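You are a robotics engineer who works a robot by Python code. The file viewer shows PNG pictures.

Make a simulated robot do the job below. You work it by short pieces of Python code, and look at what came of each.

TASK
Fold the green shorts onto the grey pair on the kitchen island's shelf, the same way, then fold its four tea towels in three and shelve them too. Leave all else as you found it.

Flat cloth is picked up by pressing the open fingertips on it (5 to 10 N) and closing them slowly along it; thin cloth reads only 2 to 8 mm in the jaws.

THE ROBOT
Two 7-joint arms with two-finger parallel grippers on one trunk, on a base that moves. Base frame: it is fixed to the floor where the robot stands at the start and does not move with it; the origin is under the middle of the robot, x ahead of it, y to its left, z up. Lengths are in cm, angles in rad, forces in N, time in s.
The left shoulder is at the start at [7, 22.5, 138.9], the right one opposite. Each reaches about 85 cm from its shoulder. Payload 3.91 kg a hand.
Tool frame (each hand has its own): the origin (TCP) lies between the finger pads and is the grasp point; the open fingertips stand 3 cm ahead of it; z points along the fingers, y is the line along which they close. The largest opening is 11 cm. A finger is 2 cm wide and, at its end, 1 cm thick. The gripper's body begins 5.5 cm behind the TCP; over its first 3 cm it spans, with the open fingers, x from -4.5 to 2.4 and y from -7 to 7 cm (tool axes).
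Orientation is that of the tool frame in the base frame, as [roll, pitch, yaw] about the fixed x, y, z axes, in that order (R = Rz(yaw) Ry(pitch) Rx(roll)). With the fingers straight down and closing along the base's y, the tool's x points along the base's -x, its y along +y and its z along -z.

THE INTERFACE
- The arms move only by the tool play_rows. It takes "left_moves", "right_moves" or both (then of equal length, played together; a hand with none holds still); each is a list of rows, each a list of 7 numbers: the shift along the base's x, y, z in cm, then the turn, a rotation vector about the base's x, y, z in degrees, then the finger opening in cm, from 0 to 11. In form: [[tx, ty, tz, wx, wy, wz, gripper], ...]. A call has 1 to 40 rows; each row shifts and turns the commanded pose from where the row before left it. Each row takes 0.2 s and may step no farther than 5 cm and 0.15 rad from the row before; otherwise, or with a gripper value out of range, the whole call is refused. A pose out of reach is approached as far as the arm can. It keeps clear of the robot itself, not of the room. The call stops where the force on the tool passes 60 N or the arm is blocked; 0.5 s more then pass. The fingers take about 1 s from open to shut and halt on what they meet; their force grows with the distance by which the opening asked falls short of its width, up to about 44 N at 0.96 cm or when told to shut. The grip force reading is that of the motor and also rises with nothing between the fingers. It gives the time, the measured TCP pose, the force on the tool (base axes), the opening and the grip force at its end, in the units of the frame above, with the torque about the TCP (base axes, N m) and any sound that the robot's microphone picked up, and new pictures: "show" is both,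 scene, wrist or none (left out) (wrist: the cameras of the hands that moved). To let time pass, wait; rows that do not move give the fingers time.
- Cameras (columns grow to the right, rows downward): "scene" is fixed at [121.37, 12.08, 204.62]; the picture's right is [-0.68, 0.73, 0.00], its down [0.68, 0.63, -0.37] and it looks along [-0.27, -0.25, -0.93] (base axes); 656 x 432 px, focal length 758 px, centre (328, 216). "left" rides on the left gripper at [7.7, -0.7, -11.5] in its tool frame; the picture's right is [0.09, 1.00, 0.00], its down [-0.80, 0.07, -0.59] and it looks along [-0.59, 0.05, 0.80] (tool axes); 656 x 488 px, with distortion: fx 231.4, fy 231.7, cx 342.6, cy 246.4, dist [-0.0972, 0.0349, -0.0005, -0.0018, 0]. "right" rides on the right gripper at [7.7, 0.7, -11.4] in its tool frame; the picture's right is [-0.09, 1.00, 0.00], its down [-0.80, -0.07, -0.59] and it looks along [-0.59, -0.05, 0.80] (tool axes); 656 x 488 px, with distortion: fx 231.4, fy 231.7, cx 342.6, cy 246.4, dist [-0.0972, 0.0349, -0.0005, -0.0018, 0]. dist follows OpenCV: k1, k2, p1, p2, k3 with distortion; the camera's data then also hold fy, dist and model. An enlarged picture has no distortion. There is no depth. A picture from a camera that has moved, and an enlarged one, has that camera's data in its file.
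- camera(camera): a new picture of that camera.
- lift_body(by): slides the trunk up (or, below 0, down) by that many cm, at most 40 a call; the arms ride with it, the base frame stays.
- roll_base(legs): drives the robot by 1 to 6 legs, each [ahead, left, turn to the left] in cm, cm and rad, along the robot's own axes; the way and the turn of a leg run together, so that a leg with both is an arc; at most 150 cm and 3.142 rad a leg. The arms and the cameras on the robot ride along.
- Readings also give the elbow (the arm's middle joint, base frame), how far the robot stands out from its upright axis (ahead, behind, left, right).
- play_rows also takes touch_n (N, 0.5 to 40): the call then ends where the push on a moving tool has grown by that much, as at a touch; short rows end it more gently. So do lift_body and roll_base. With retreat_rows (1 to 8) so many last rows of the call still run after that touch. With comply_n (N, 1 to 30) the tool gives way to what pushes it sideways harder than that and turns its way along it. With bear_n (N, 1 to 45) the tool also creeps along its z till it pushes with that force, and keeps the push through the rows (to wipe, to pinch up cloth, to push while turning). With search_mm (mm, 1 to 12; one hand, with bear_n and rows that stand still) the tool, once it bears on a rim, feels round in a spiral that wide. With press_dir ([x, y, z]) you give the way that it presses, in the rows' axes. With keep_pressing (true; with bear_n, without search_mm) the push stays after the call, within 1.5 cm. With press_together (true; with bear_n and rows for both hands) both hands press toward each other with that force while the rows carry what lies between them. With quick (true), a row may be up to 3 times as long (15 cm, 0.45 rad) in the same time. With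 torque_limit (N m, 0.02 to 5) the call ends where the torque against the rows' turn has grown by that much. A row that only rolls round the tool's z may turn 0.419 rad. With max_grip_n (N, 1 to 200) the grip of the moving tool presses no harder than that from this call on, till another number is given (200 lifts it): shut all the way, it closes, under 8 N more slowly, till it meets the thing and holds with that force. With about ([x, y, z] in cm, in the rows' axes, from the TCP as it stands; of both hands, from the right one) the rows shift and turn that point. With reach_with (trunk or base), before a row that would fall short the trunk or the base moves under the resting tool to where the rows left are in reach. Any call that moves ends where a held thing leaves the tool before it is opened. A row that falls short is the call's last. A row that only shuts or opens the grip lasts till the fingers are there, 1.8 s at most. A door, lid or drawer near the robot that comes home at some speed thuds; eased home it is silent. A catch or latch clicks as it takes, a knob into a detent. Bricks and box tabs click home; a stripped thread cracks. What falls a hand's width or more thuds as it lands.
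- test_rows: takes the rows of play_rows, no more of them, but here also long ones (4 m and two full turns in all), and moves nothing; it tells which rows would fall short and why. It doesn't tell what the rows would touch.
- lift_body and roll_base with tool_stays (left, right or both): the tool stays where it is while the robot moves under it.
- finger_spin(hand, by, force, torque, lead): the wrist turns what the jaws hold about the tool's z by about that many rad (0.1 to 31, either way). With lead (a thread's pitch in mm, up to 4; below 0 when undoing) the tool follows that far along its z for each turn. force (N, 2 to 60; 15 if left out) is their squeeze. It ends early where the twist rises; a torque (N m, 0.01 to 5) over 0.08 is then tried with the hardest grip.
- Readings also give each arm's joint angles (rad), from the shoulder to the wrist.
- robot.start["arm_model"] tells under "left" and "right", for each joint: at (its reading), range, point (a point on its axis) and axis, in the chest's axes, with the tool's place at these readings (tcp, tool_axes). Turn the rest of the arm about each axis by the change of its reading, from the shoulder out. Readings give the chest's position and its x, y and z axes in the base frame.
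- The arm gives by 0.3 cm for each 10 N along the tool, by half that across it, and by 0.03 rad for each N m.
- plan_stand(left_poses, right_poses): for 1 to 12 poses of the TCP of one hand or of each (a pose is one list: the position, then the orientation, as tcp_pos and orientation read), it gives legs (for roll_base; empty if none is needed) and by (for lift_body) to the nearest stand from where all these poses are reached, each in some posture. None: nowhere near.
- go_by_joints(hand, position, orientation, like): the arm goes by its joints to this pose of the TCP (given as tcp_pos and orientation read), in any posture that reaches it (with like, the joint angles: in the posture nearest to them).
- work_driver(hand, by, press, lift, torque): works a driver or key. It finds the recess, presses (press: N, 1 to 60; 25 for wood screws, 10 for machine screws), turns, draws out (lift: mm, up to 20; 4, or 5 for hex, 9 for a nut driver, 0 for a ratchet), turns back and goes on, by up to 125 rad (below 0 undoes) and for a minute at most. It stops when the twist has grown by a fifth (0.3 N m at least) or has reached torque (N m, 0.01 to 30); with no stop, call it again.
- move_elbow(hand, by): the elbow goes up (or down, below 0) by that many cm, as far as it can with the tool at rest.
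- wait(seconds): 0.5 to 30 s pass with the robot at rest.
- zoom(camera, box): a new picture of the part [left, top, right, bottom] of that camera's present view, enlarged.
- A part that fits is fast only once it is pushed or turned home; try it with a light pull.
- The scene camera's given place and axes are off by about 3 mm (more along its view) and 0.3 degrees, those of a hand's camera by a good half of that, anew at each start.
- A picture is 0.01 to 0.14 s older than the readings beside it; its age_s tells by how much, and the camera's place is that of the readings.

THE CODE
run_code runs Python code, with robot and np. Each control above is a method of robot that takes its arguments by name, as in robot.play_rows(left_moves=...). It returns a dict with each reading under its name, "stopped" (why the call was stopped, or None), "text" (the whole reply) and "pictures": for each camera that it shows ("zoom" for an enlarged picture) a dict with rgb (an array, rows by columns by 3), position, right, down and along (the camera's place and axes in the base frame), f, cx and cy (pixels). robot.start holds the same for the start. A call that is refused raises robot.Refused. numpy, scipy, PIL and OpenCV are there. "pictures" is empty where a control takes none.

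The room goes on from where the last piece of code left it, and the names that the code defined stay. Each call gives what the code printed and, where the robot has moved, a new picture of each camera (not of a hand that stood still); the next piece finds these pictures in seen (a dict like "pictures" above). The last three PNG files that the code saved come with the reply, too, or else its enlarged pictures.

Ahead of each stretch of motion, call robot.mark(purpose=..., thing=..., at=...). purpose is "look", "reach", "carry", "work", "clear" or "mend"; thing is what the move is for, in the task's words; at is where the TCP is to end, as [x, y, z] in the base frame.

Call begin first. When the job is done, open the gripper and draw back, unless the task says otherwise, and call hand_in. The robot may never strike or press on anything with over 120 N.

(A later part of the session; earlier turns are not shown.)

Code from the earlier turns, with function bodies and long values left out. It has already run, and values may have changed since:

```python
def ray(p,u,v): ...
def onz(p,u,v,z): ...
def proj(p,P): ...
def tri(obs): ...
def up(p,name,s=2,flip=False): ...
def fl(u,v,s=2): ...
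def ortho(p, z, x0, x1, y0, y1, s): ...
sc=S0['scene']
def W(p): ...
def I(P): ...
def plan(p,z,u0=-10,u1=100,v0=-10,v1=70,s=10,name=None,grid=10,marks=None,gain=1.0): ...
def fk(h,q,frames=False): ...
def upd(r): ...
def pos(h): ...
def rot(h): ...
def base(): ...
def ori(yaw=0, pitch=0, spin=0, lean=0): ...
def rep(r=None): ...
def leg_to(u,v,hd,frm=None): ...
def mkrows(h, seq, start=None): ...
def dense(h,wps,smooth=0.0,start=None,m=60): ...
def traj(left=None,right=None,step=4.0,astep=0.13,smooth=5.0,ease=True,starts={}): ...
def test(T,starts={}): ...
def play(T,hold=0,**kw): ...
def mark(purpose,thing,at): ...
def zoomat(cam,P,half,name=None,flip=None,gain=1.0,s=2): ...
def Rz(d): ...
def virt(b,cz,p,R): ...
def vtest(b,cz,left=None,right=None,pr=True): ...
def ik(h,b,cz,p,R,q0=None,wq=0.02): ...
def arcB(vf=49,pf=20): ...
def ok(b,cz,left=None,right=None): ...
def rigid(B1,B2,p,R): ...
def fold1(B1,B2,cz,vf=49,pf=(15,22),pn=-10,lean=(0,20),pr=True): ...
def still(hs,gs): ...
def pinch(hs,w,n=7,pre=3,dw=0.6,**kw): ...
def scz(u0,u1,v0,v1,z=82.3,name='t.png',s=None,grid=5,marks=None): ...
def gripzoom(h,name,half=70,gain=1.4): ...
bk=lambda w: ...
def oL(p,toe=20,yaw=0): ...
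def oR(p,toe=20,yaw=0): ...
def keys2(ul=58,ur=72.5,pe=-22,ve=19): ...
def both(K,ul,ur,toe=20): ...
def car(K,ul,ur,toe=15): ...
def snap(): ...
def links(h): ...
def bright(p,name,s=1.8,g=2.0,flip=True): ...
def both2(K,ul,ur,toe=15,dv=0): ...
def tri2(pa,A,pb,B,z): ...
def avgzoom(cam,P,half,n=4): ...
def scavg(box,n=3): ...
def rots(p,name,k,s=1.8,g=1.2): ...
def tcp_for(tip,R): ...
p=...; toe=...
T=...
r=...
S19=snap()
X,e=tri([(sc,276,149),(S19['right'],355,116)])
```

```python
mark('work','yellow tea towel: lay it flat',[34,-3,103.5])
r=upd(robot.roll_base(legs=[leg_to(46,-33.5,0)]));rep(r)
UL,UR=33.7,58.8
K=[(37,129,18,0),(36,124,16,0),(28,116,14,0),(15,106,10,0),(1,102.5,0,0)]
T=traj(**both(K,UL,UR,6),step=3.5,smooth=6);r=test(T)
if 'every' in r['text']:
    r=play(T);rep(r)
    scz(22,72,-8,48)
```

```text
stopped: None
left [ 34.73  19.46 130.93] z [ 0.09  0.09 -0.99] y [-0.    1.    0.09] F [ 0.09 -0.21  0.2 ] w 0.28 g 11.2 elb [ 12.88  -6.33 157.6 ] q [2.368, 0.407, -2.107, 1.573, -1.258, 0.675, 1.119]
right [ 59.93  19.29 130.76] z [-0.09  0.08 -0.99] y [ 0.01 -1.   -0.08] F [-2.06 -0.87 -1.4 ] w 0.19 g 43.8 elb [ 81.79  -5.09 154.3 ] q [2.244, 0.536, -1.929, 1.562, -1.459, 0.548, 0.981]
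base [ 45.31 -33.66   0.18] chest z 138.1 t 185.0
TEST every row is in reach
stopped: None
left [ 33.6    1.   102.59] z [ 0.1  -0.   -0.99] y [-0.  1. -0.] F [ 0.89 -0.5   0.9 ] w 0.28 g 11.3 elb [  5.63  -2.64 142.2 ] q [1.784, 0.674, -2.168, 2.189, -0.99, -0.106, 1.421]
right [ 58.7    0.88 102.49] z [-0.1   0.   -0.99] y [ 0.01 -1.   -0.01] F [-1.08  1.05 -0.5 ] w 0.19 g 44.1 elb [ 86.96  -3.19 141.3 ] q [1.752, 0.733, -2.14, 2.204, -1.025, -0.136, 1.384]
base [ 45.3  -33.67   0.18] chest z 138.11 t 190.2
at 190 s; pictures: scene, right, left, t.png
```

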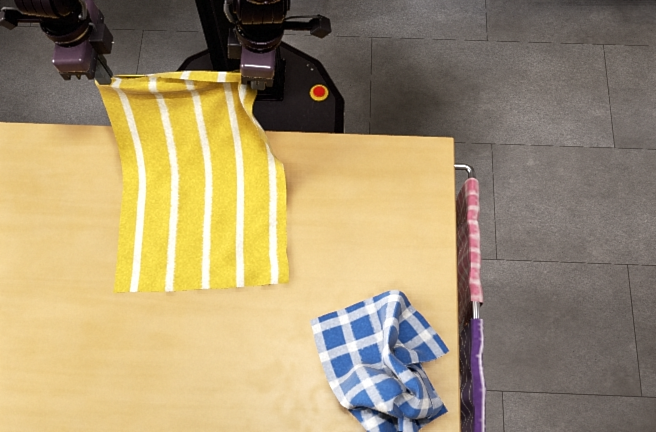

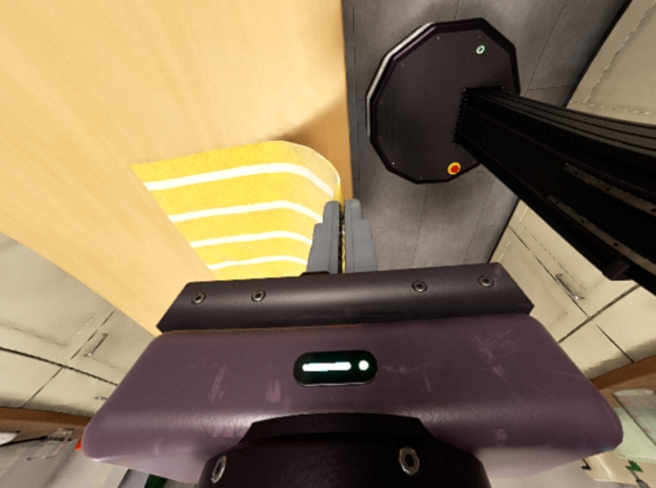

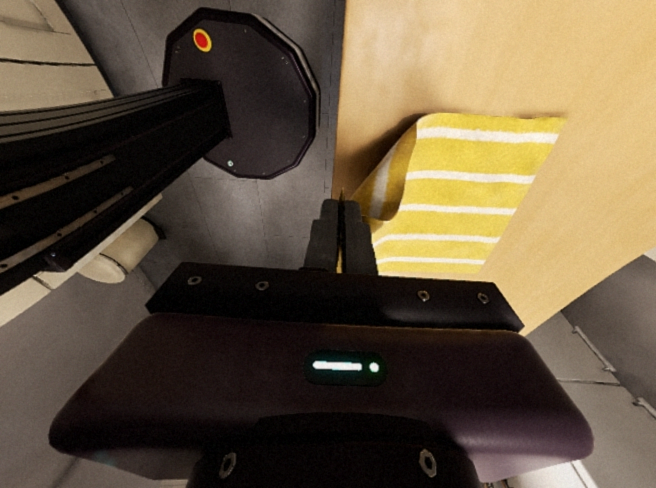

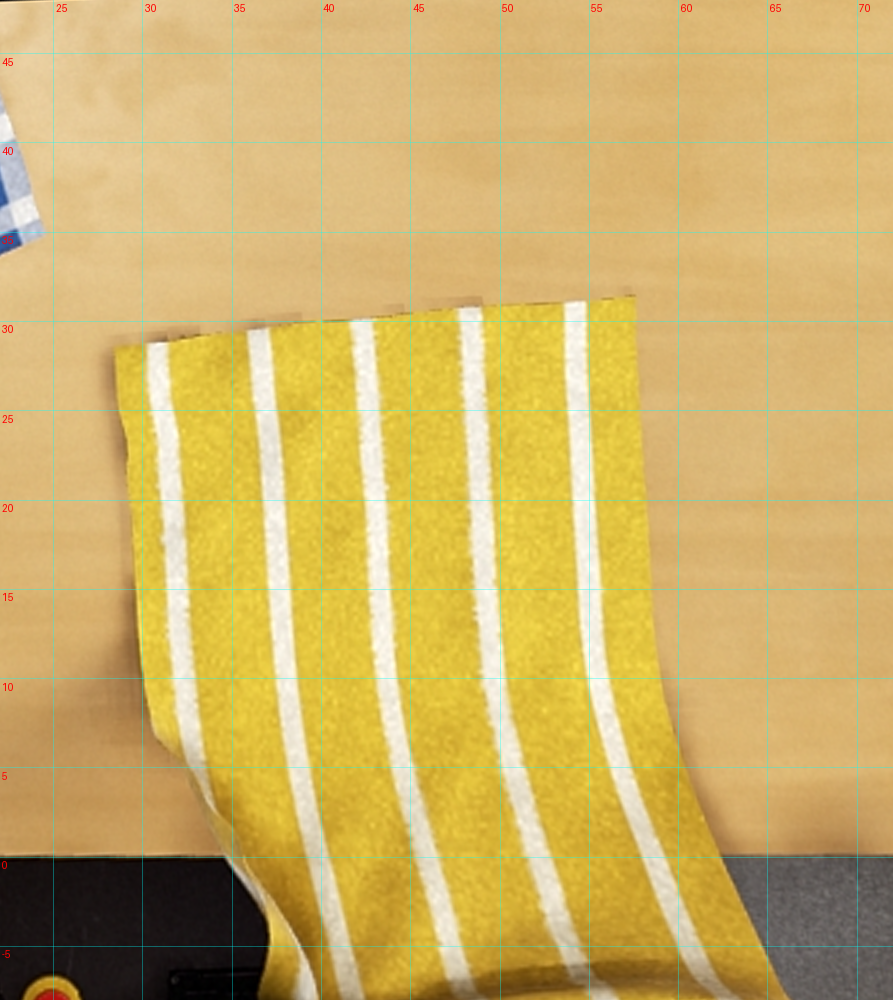

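```python
S20=snap()
Zt=scavg([85,50,305,195]);up(Zt,'a.png',1.9)
z=robot.zoom(camera='left',box=[290,100,490,249])['pictures']['zoom'];up(z,'b.png',1.6)
```

```text
at 191 s; pictures: a.png, b.png
```

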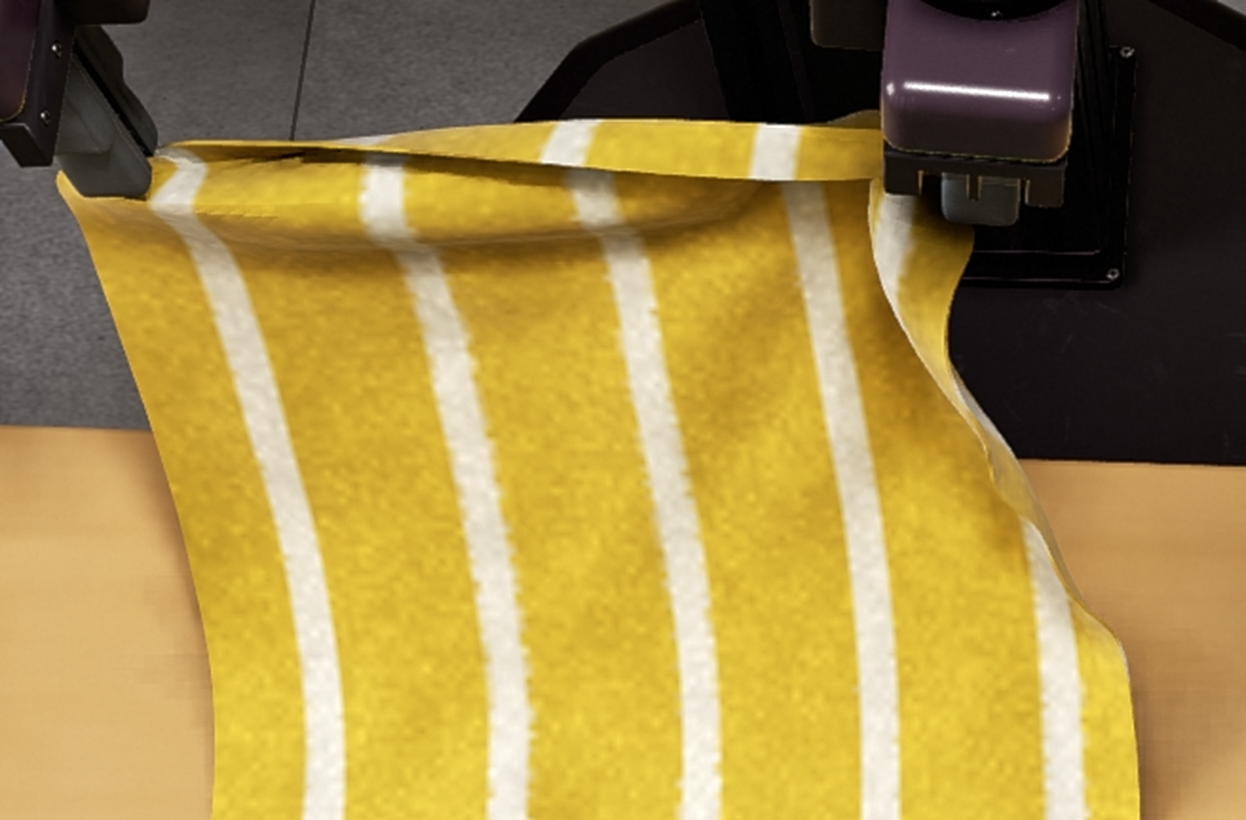

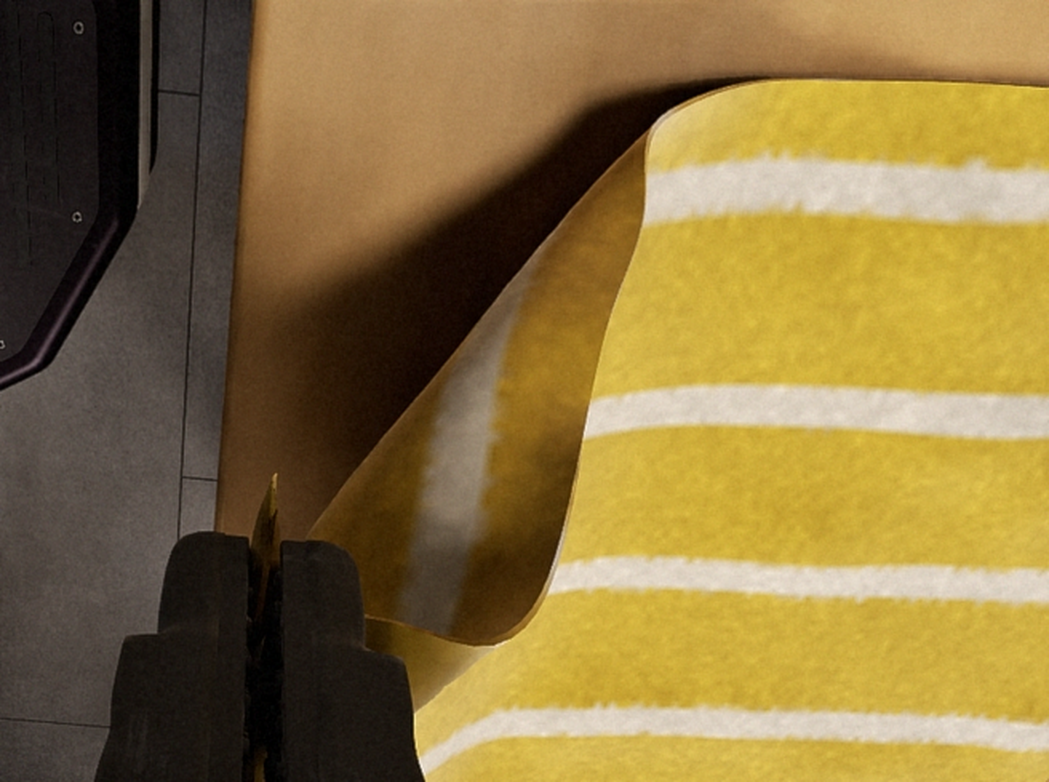

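```python
def dens(pts,n=200):
    from scipy.interpolate import splprep,splev
    pts=np.array(pts,float);tck,u=splprep(pts.T,s=len(pts)*.3,k=min(3,len(pts)-1));return np.array(splev(np.linspace(0,1,n),tck)).T
def curve3(pa,A,pb,B,n=25):
    A=dens(A,n);B=dens(B,300);out=[]
    for a in A:
        c=[tri([(pa,*a),(pb,*b)]) for b in B[::2]]
        o1,d1=ray(pa,*a);es=[]
        for b in B:
            o2,d2=ray(pb,*b);nn=np.cross(d1,d2);es.append(abs((o2-o1)@nn)/np.linalg.norm(nn))
        k=int(np.argmin(es));out.append(I(tri([(pa,*a),(pb,*B[k])])[0]))
    return np.array(out)
z=robot.zoom(camera='right',box=[120,90,360,268])['pictures']['zoom'];up(z,'b.png',1.8);Zr=z
Zs=scavg([20,70,230,300]);up(Zs,'a.png',2)
```

```text
at 191 s; pictures: b.png, a.png
```

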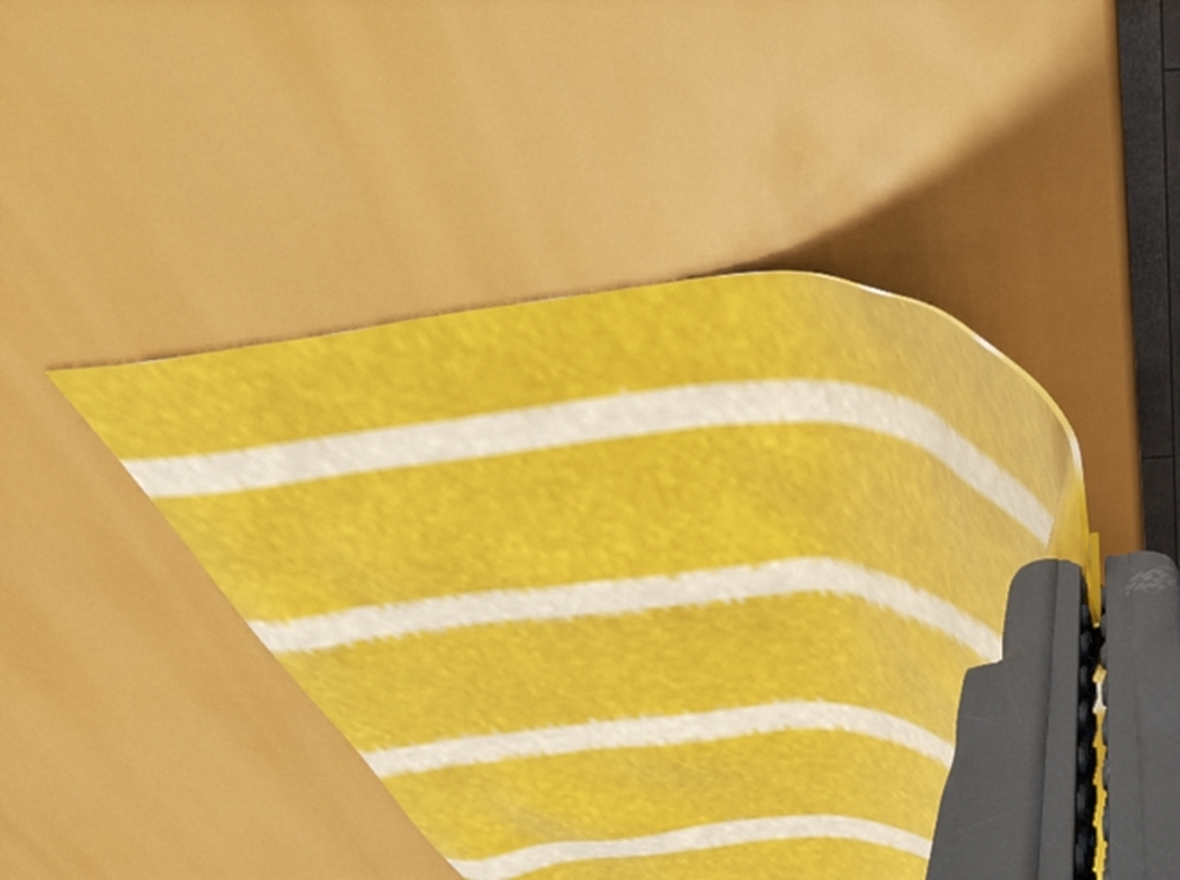

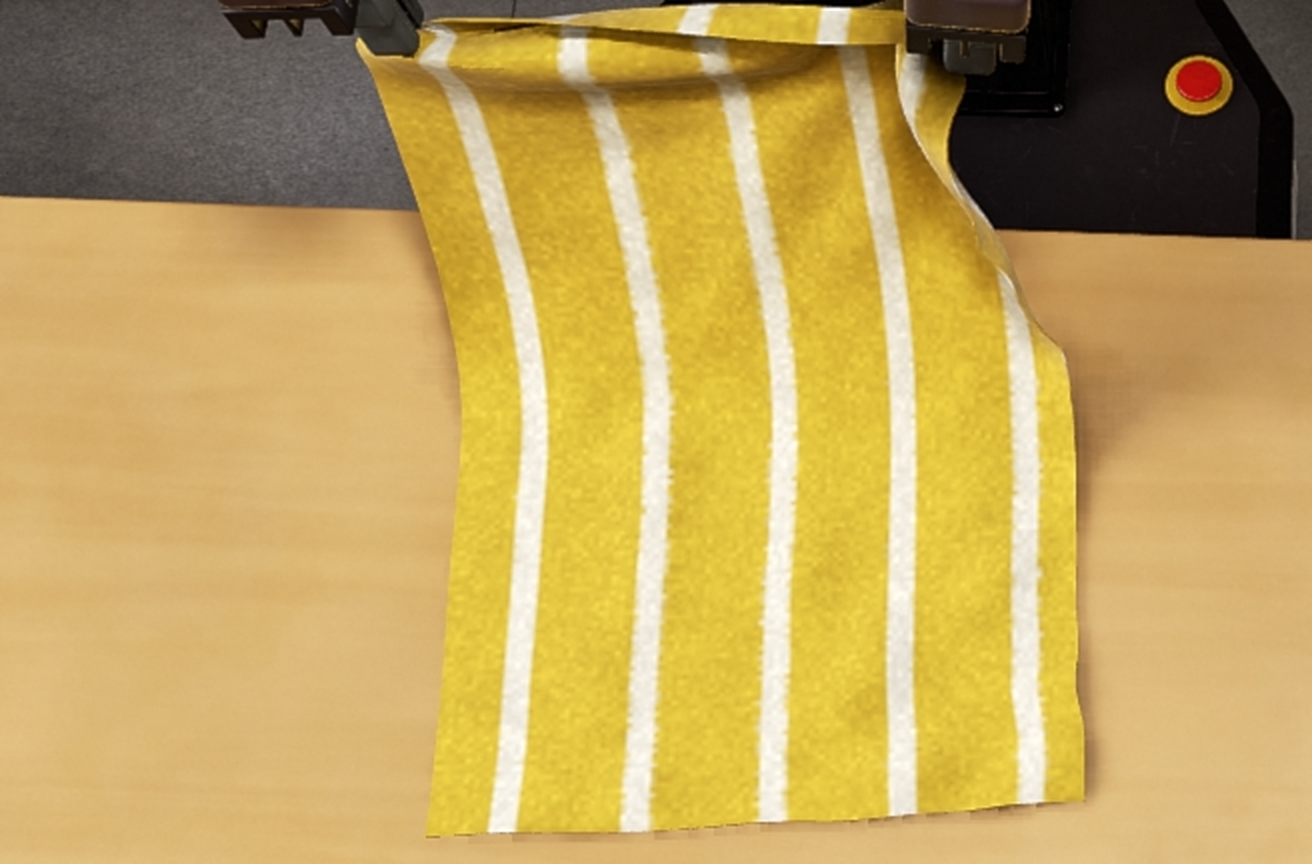

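```python
A=np.array([(427,836),(440,700),(452,560),(461,420),(452,330),(430,245),(405,160),(380,95),(360,48)])/2
B=np.array([(47,369),(250,345),(500,307),(700,277),(790,271),(860,286),(940,308),(1020,372),(1068,425),(1085,500),(1095,560)])/1.8
C=curve3(Zs,A,Zr,B,20);print(C);print(np.linalg.norm(np.diff(C,axis=0),axis=1).sum())
```

```text
[[57.61 31.26 81.63]
 [57.69 29.38 81.87]
 [57.77 27.42 81.95]
 [57.85 25.42 81.95]
 [57.95 23.41 81.96]
 [58.05 21.34 81.91]
 [58.17 19.22 81.81]
 [58.3  17.13 81.84]
 [58.44 15.05 81.95]
 [58.6  12.98 82.14]
 [58.79 10.99 82.54]
 [58.97  9.19 83.33]
 [59.1   7.63 84.59]
 [59.27  6.24 86.13]
 [59.5   5.01 87.86]
 [59.73  3.93 89.75]
 [59.95  3.01 91.81]
 [60.15  2.2  93.94]
 [60.34  1.48 96.08]
 [60.46  0.96 98.42]]
39.9857376592627
at 191 s; pictures: none, as the robot has not moved
```

```python
def at_tip(tip,R,g=None): return (tcp_for(tip,R),R,g)
T=traj(left=[at_tip([31.6,-1.3,100.2],oL(-3,-22))],right=[at_tip([56.4,-2.6,101.6],oR(-3,8))],step=1.5,astep=.1);r=test(T)
if 'every' in r['text']:
    r=play(T);rep(r)
    scz(22,72,-12,38)
```

```text
TEST every row is in reach
stopped: None
left [ 32.82  -1.18 102.98] z [-0.38 -0.05 -0.93] y [ 0.    1.   -0.05] F [-0.16  0.27  1.  ] w 0.28 g 11.0 elb [ 20.2    2.41 145.1 ] q [1.847, 0.148, -2.217, 2.058, -1.281, 0.112, 1.777]
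right [ 56.88  -2.34 104.64] z [-0.14 -0.06 -0.99] y [-0.01 -1.    0.06] F [-0.93  1.06 -1.5 ] w 0.19 g 43.7 elb [ 86.82  -3.2  141.8 ] q [1.77, 0.73, -2.082, 2.293, -1.054, -0.07, 1.501]
base [ 45.3  -33.67   0.18] chest z 138.11 t 192.4
at 193 s; pictures: scene, right, left, t.png
```

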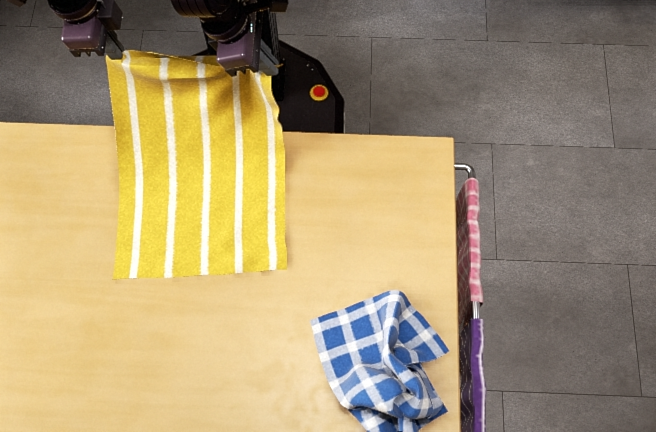

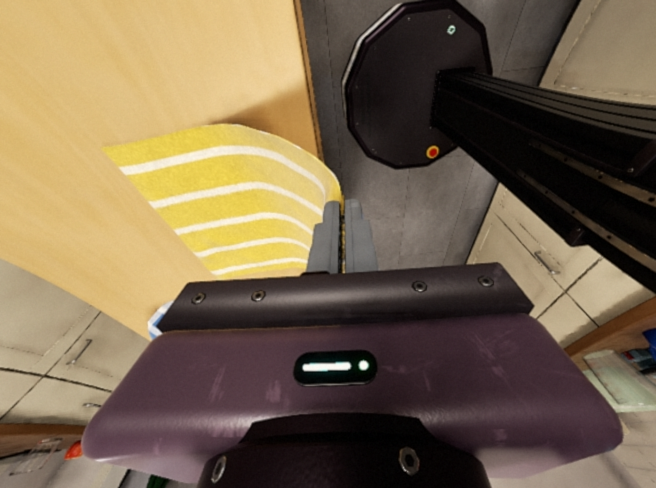

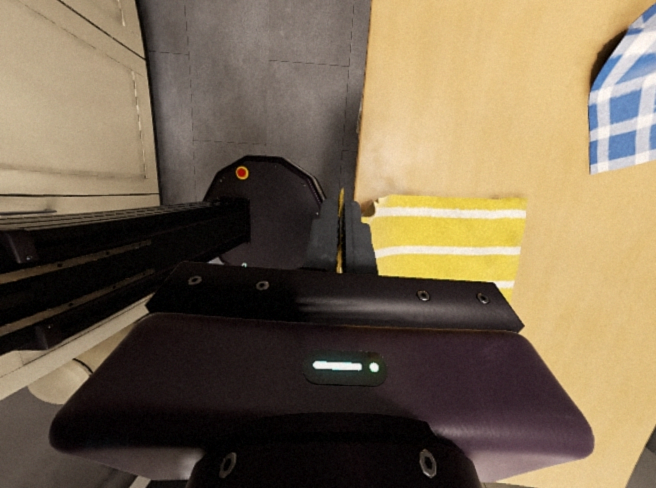

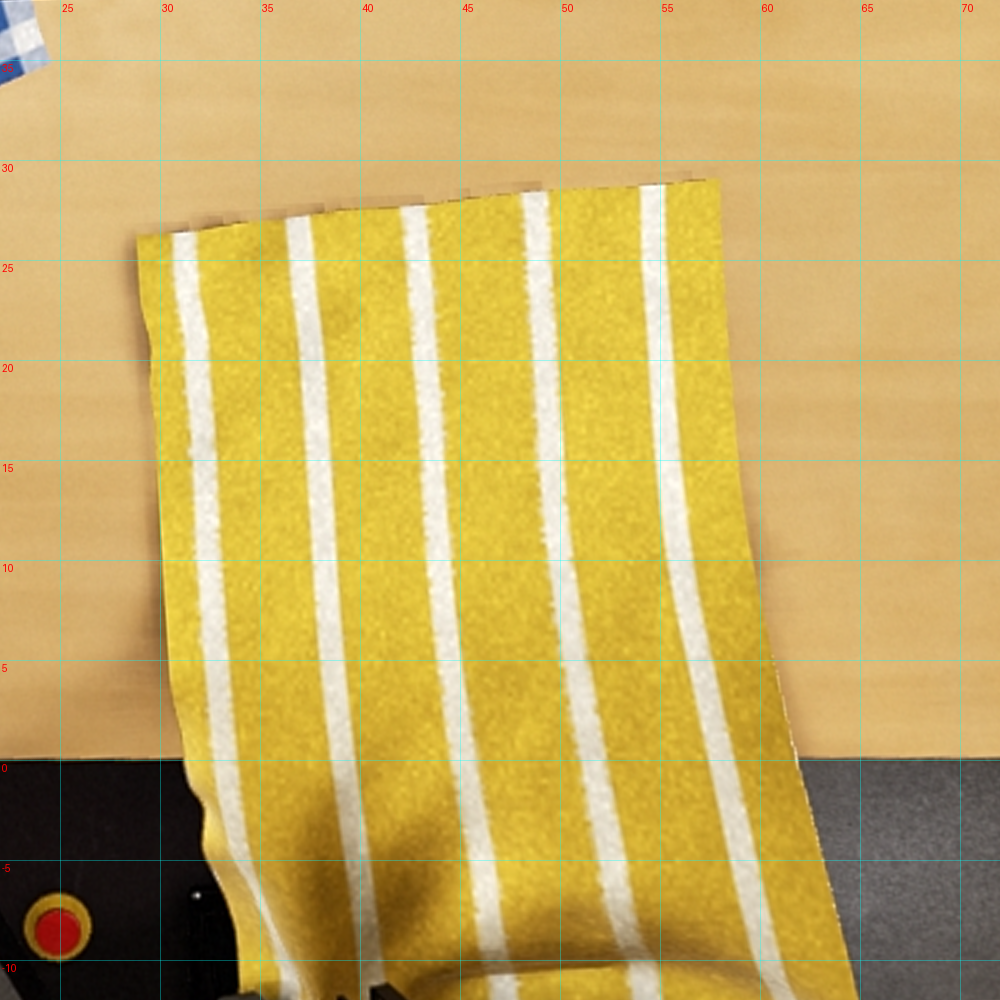

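```python
mark('work','yellow tea towel: fold the first third',[58,12,86])
T=traj(left=[at_tip([32.1,2.8,92],oL(-6,-22,3)),at_tip([32.65,8.5,83.3],oL(-10,-20,5))],right=[at_tip([57,3.8,92.5],oR(-12,8,3)),at_tip([57.6,11.35,83.2],oR(-20,8,5))],step=2.2);r=test(T)
if 'every' in r['text']:
    r=play(T);rep(r)
    scz(22,72,-12,38)
    gripzoom('left','a.png',110);gripzoom('right','b.png',110)
```

```text
TEST every row is in reach
stopped: None
left [33.57  8.99 86.05] z [-0.32 -0.19 -0.93] y [-0.08  0.98 -0.17] F [ 1.39 -0.53  1.3 ] w 0.28 g 11.4 elb [ 24.6    2.47 130.8 ] q [1.374, -0.002, -2.347, 1.148, -1.157, 0.182, 1.269]
right [57.83 12.35 86.01] z [-0.11 -0.35 -0.93] y [ 0.09 -0.94  0.34] F [ 0.06  1.   -0.1 ] w 0.19 g 44.3 elb [ 73.     2.02 129.9 ] q [1.337, 0.216, -2.236, 1.023, -0.963, 0.494, 0.84]
base [ 45.3  -33.67   0.18] chest z 137.98 t 195.4
at 195 s; pictures: scene, right, left, t.png, a.png, b.png
```

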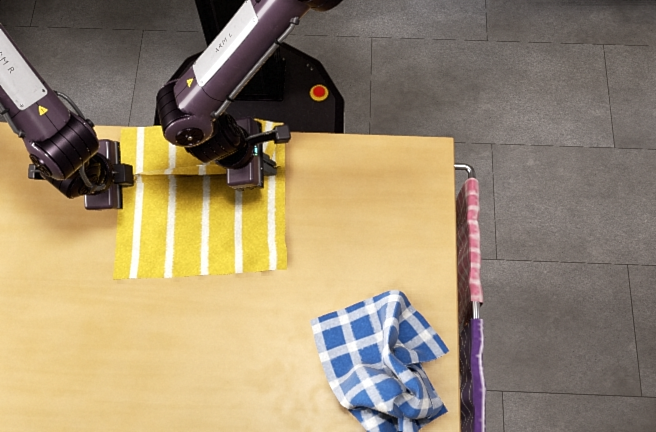

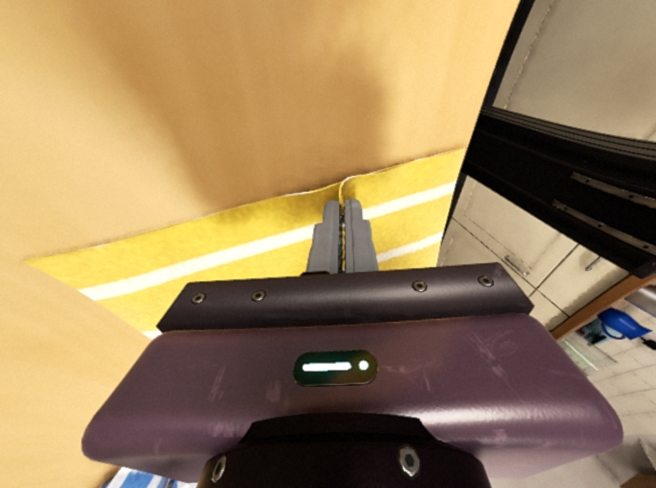

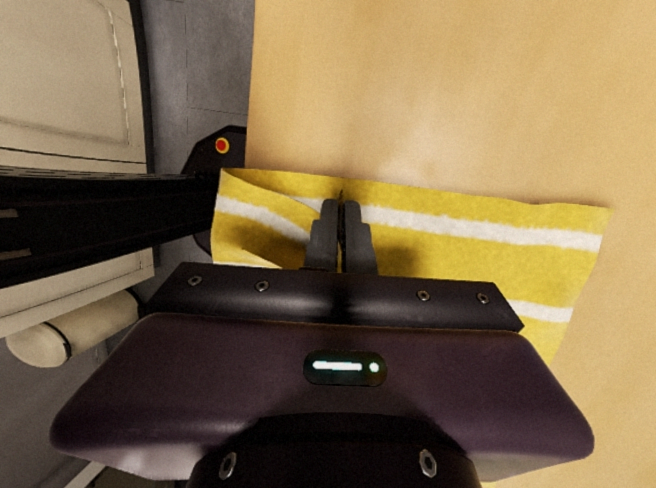

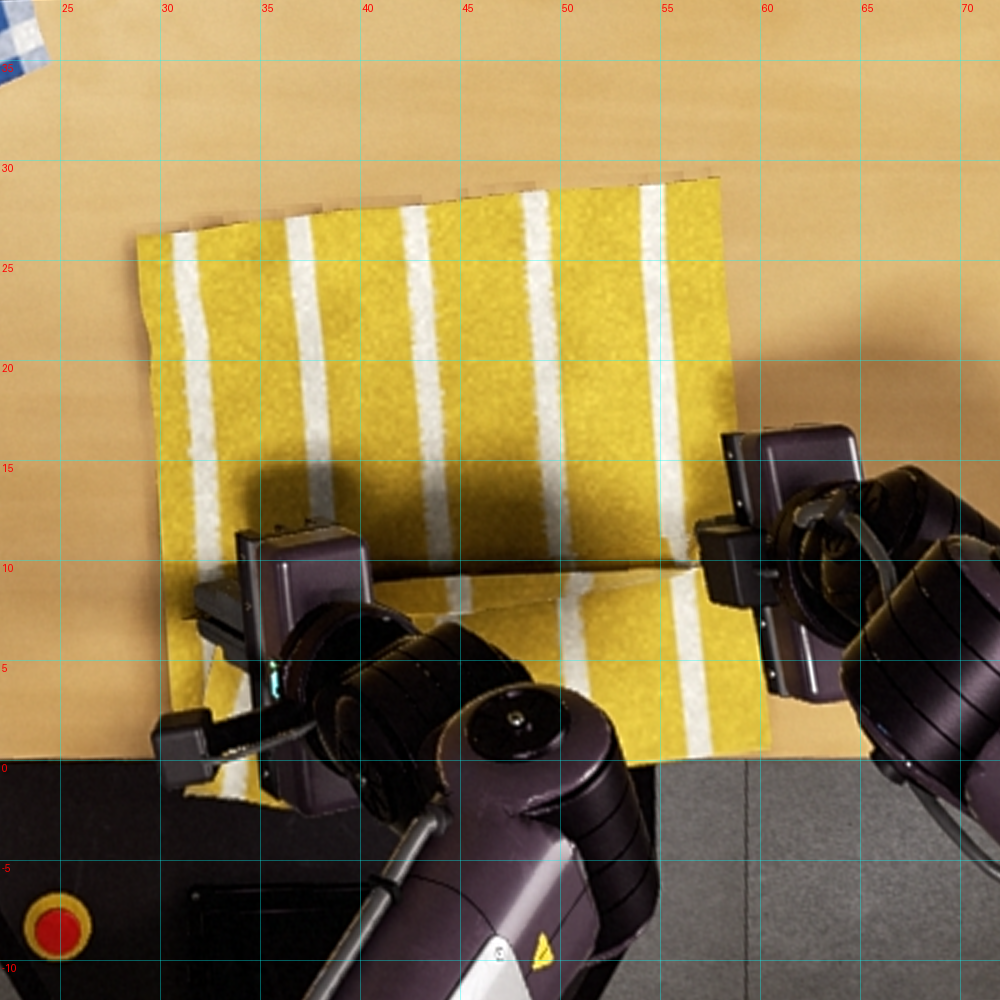

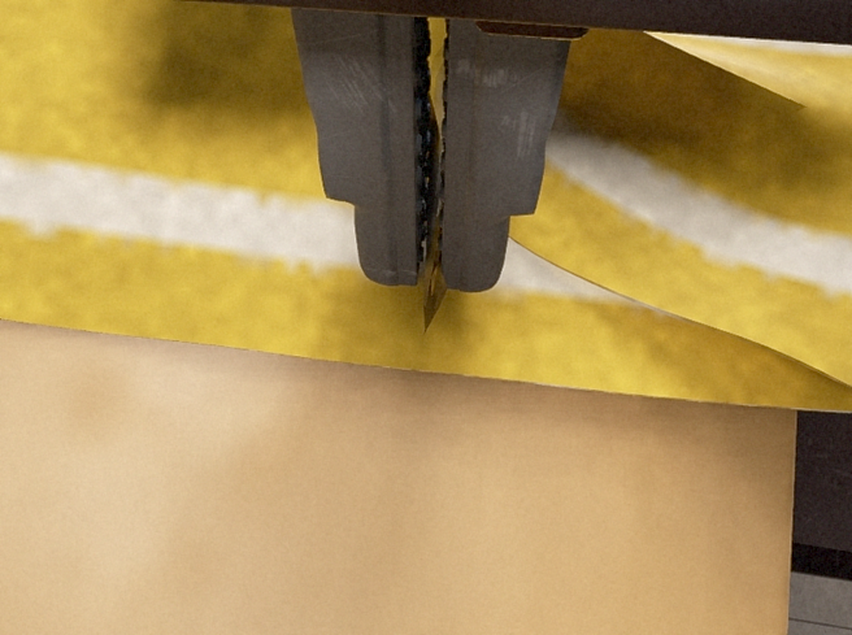

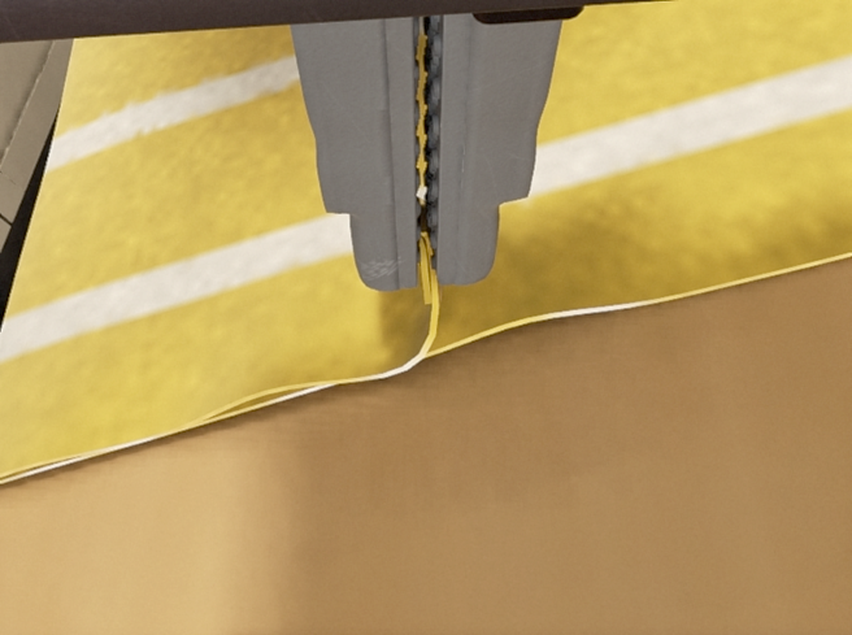

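```python
mark('reach','yellow tea towel: far corners',[56,27.5,86])
RLp=oL(0,0,5);RRp=oR(0,0,5)
Lw=[at_tip([32.3,9.6,83.6],None if False else oL(-10,-20,5),2.2),at_tip([32,11.8,84.6],oL(-10,-20,5),3.5),at_tip([31.2,19,91],oL(0,-8,5),3.6),at_tip([30.9,25.1,86.5],RLp,3.6)]
Rw=[at_tip([57.6,12.3,83.6],oR(-20,8,5),2.2),at_tip([57.5,14.3,84.8],oR(-18,8,5),3.5),at_tip([56.8,21,91],oR(-5,4,5),3.6),at_tip([56.2,27.6,86.5],RRp,3.6)]
T=traj(left=Lw,right=Rw,step=2.8,smooth=3);T={h:[s[0]]+s for h,s in T.items()};r=test(T)
if 'every' in r['text']:
    r=play(T);rep(r)
    scz(22,72,-8,38)
```

```text
TEST every row is in reach
stopped: None
left [30.84 25.12 89.49] z [ 0. -0. -1.] y [-0.09  1.   -0.  ] F [ 0.14 -0.91  0.9 ] w 3.49 g 0.1 elb [ 19.99   2.46 131.5 ] q [1.391, 0.157, -2.201, 0.826, -0.942, 0.279, 0.904]
right [56.1  27.85 89.41] z [ 0. -0. -1.] y [ 0.09 -1.    0.  ] F [-0.81 -0.49 -0.4 ] w 3.5 g 0.0 elb [ 63.87   1.8  129.  ] q [1.306, -0.089, -2.307, 0.443, -0.962, 0.471, 0.709]
base [ 45.3  -33.67   0.18] chest z 138.05 t 198.5
at 198 s; pictures: scene, right, left, t.png
```

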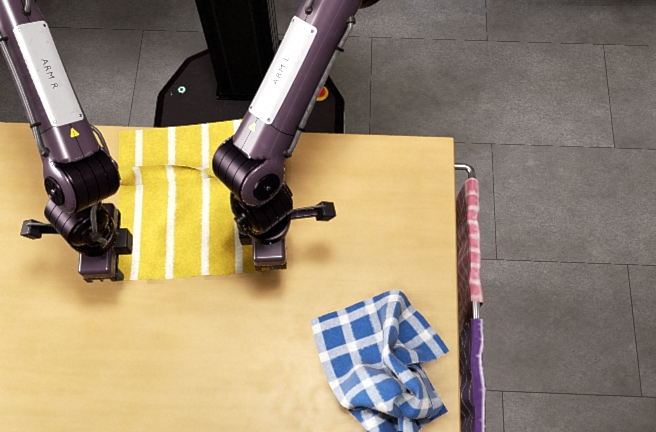

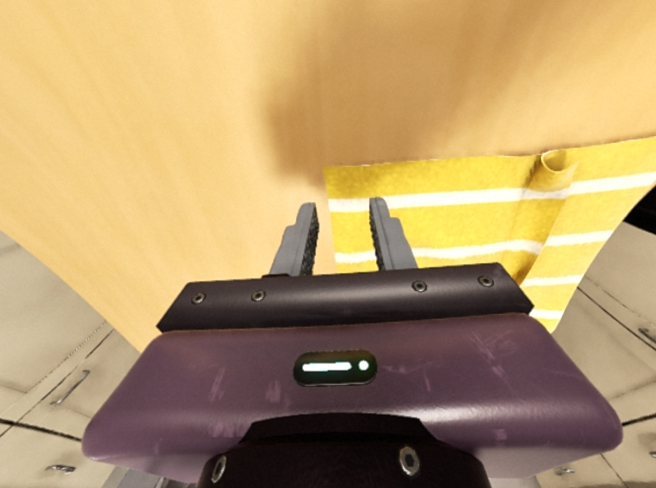

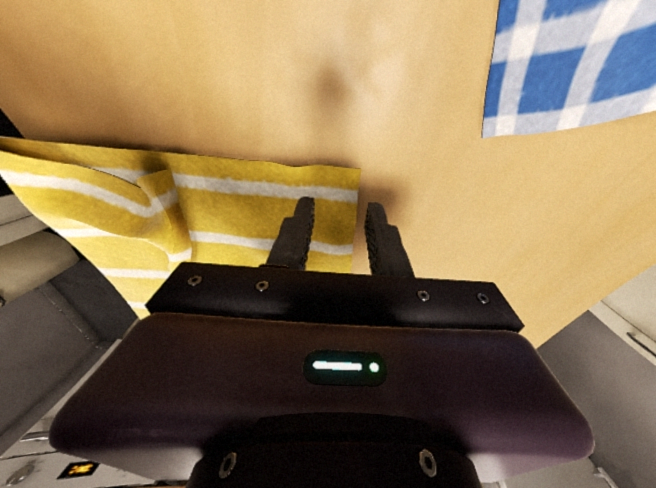

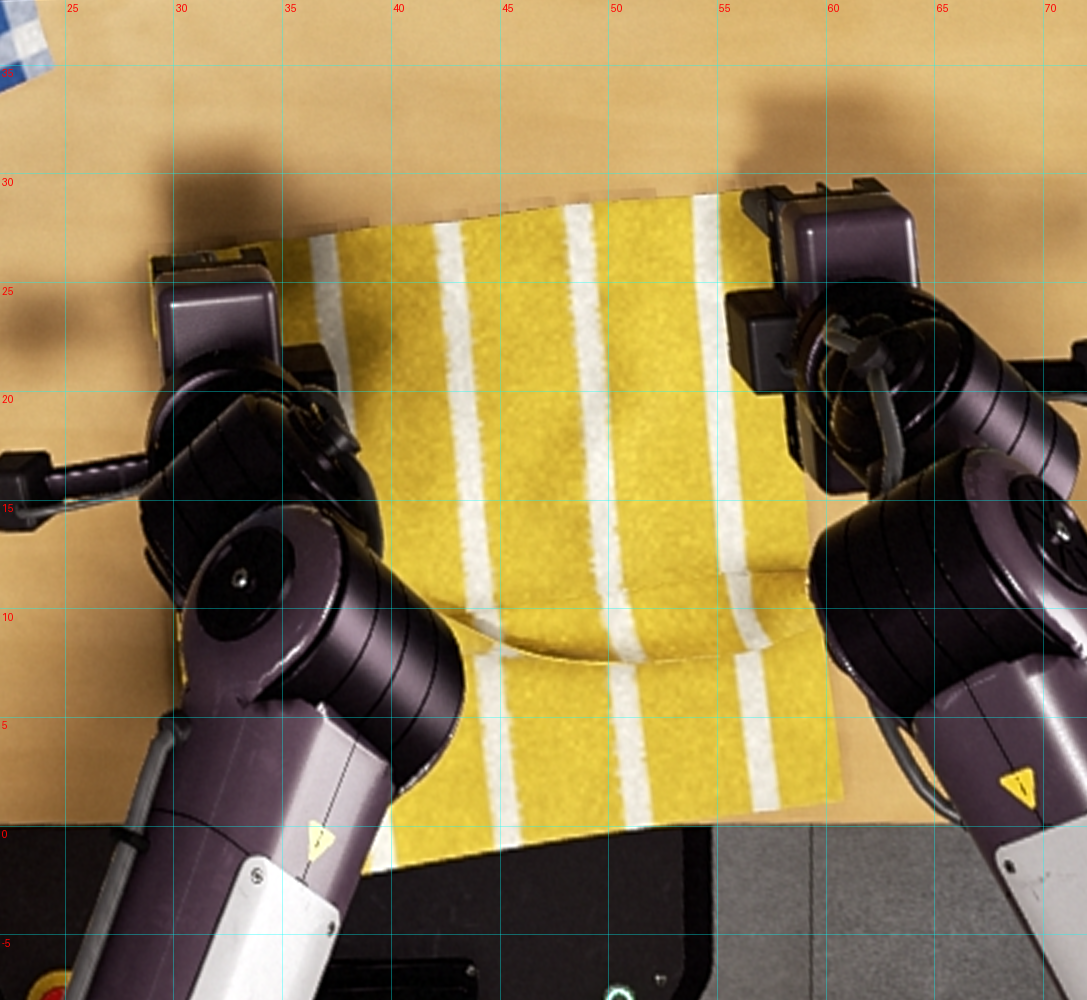

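```python
S21=snap()
za=zoomat('left',[34,7,83],120,'a.png',flip=False,s=1.7);zb=zoomat('right',[56,10,83],110,'b.png',flip=False,s=1.7)
Zs=scavg([100,115,300,247]);up(Zs,'c.png',1.8)
```

```text
at 198 s; pictures: a.png, b.png, c.png
```

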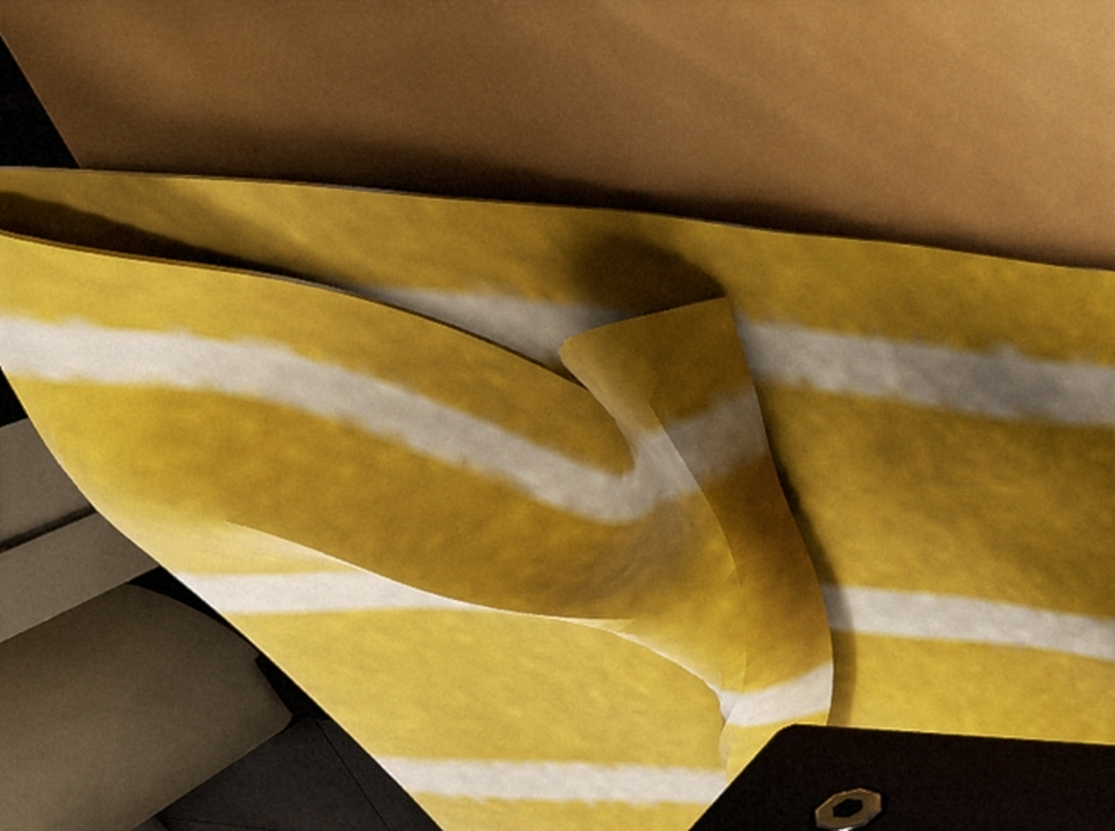

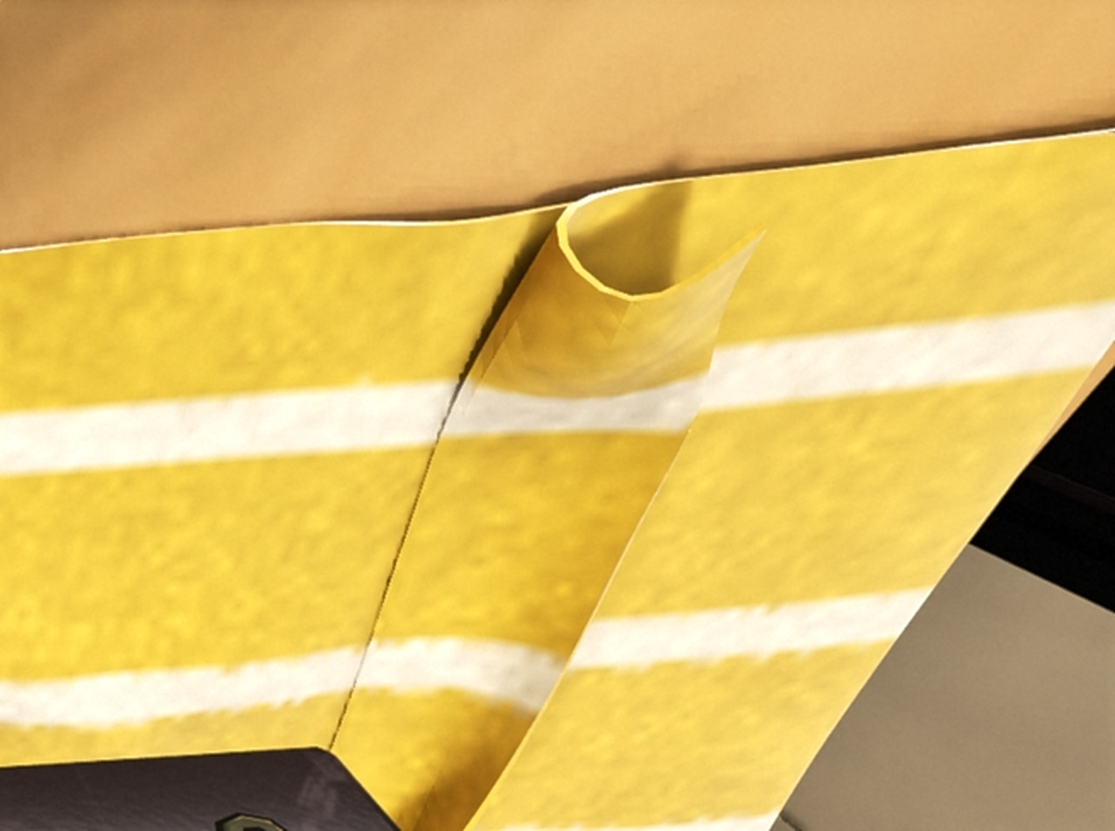

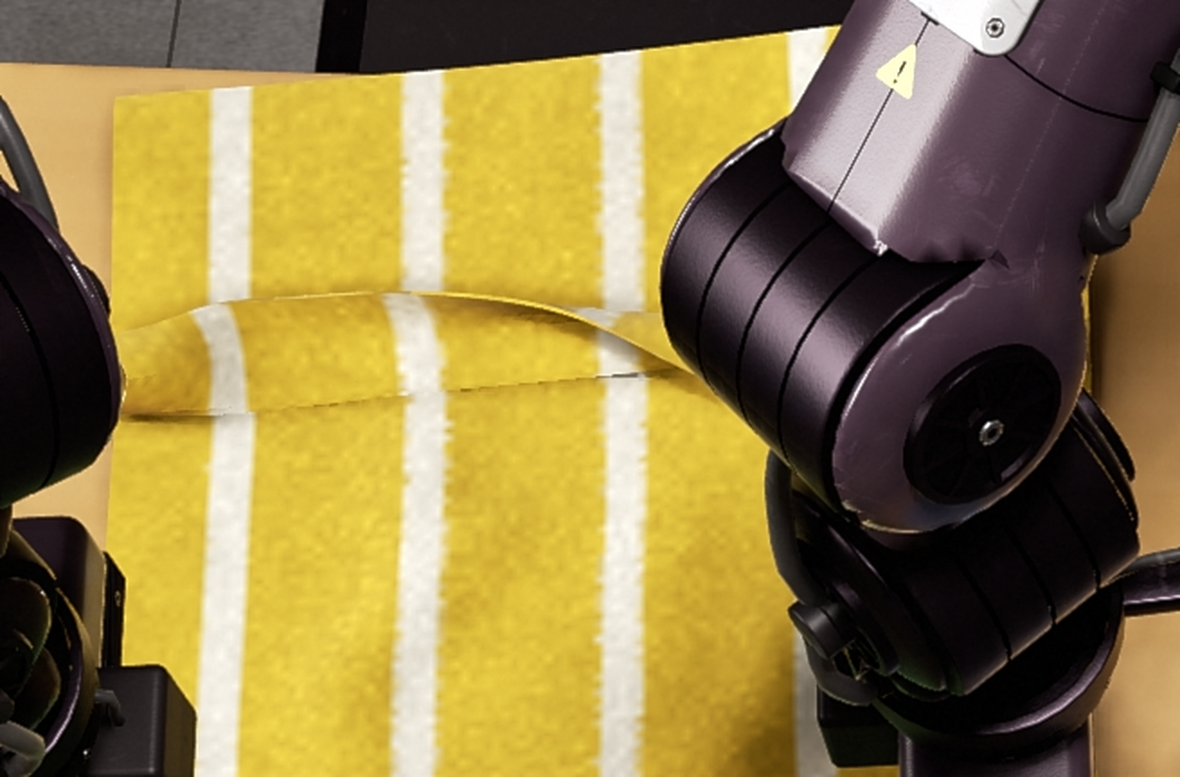

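```python
for n,a,b in [('corner',(765,230),(128,330)),('s1a',(703,378),(195,308)),('s1b',(690,428),(232,303)),('s2a',(566,665),(385,295)),('s2b',(535,712),(420,293)),('crease1',(445,420),(248,412)),('crease2',(362,655),(405,397))]:
    X,e=tri([(zb,a[0]/1.7,a[1]/1.7),(Zs,b[0]/1.8,b[1]/1.8)]);print(n,I(X),e)
plan(S21['left'],82.5,25,50,-6,30,28,name='a.png',grid=5)
plan(S21['right'],82.5,42,67,-6,32,28,name='b.png',grid=5)
```

```text
corner [59.12  9.36 83.3 ] [0.26, 0.26]
s1a [56.96  8.86 83.55] [0.03, 0.03]
s1b [55.98  8.51 83.42] [0.13, 0.13]
s2a [51.28  8.3  83.85] [0.09, 0.09]
s2b [50.18  8.29 83.93] [0.02, 0.02]
crease1 [55.46 11.37 81.82] [0.11, 0.11]
crease2 [50.58 11.08 82.51] [0.02, 0.02]
at 198 s; pictures: a.png, b.png
```

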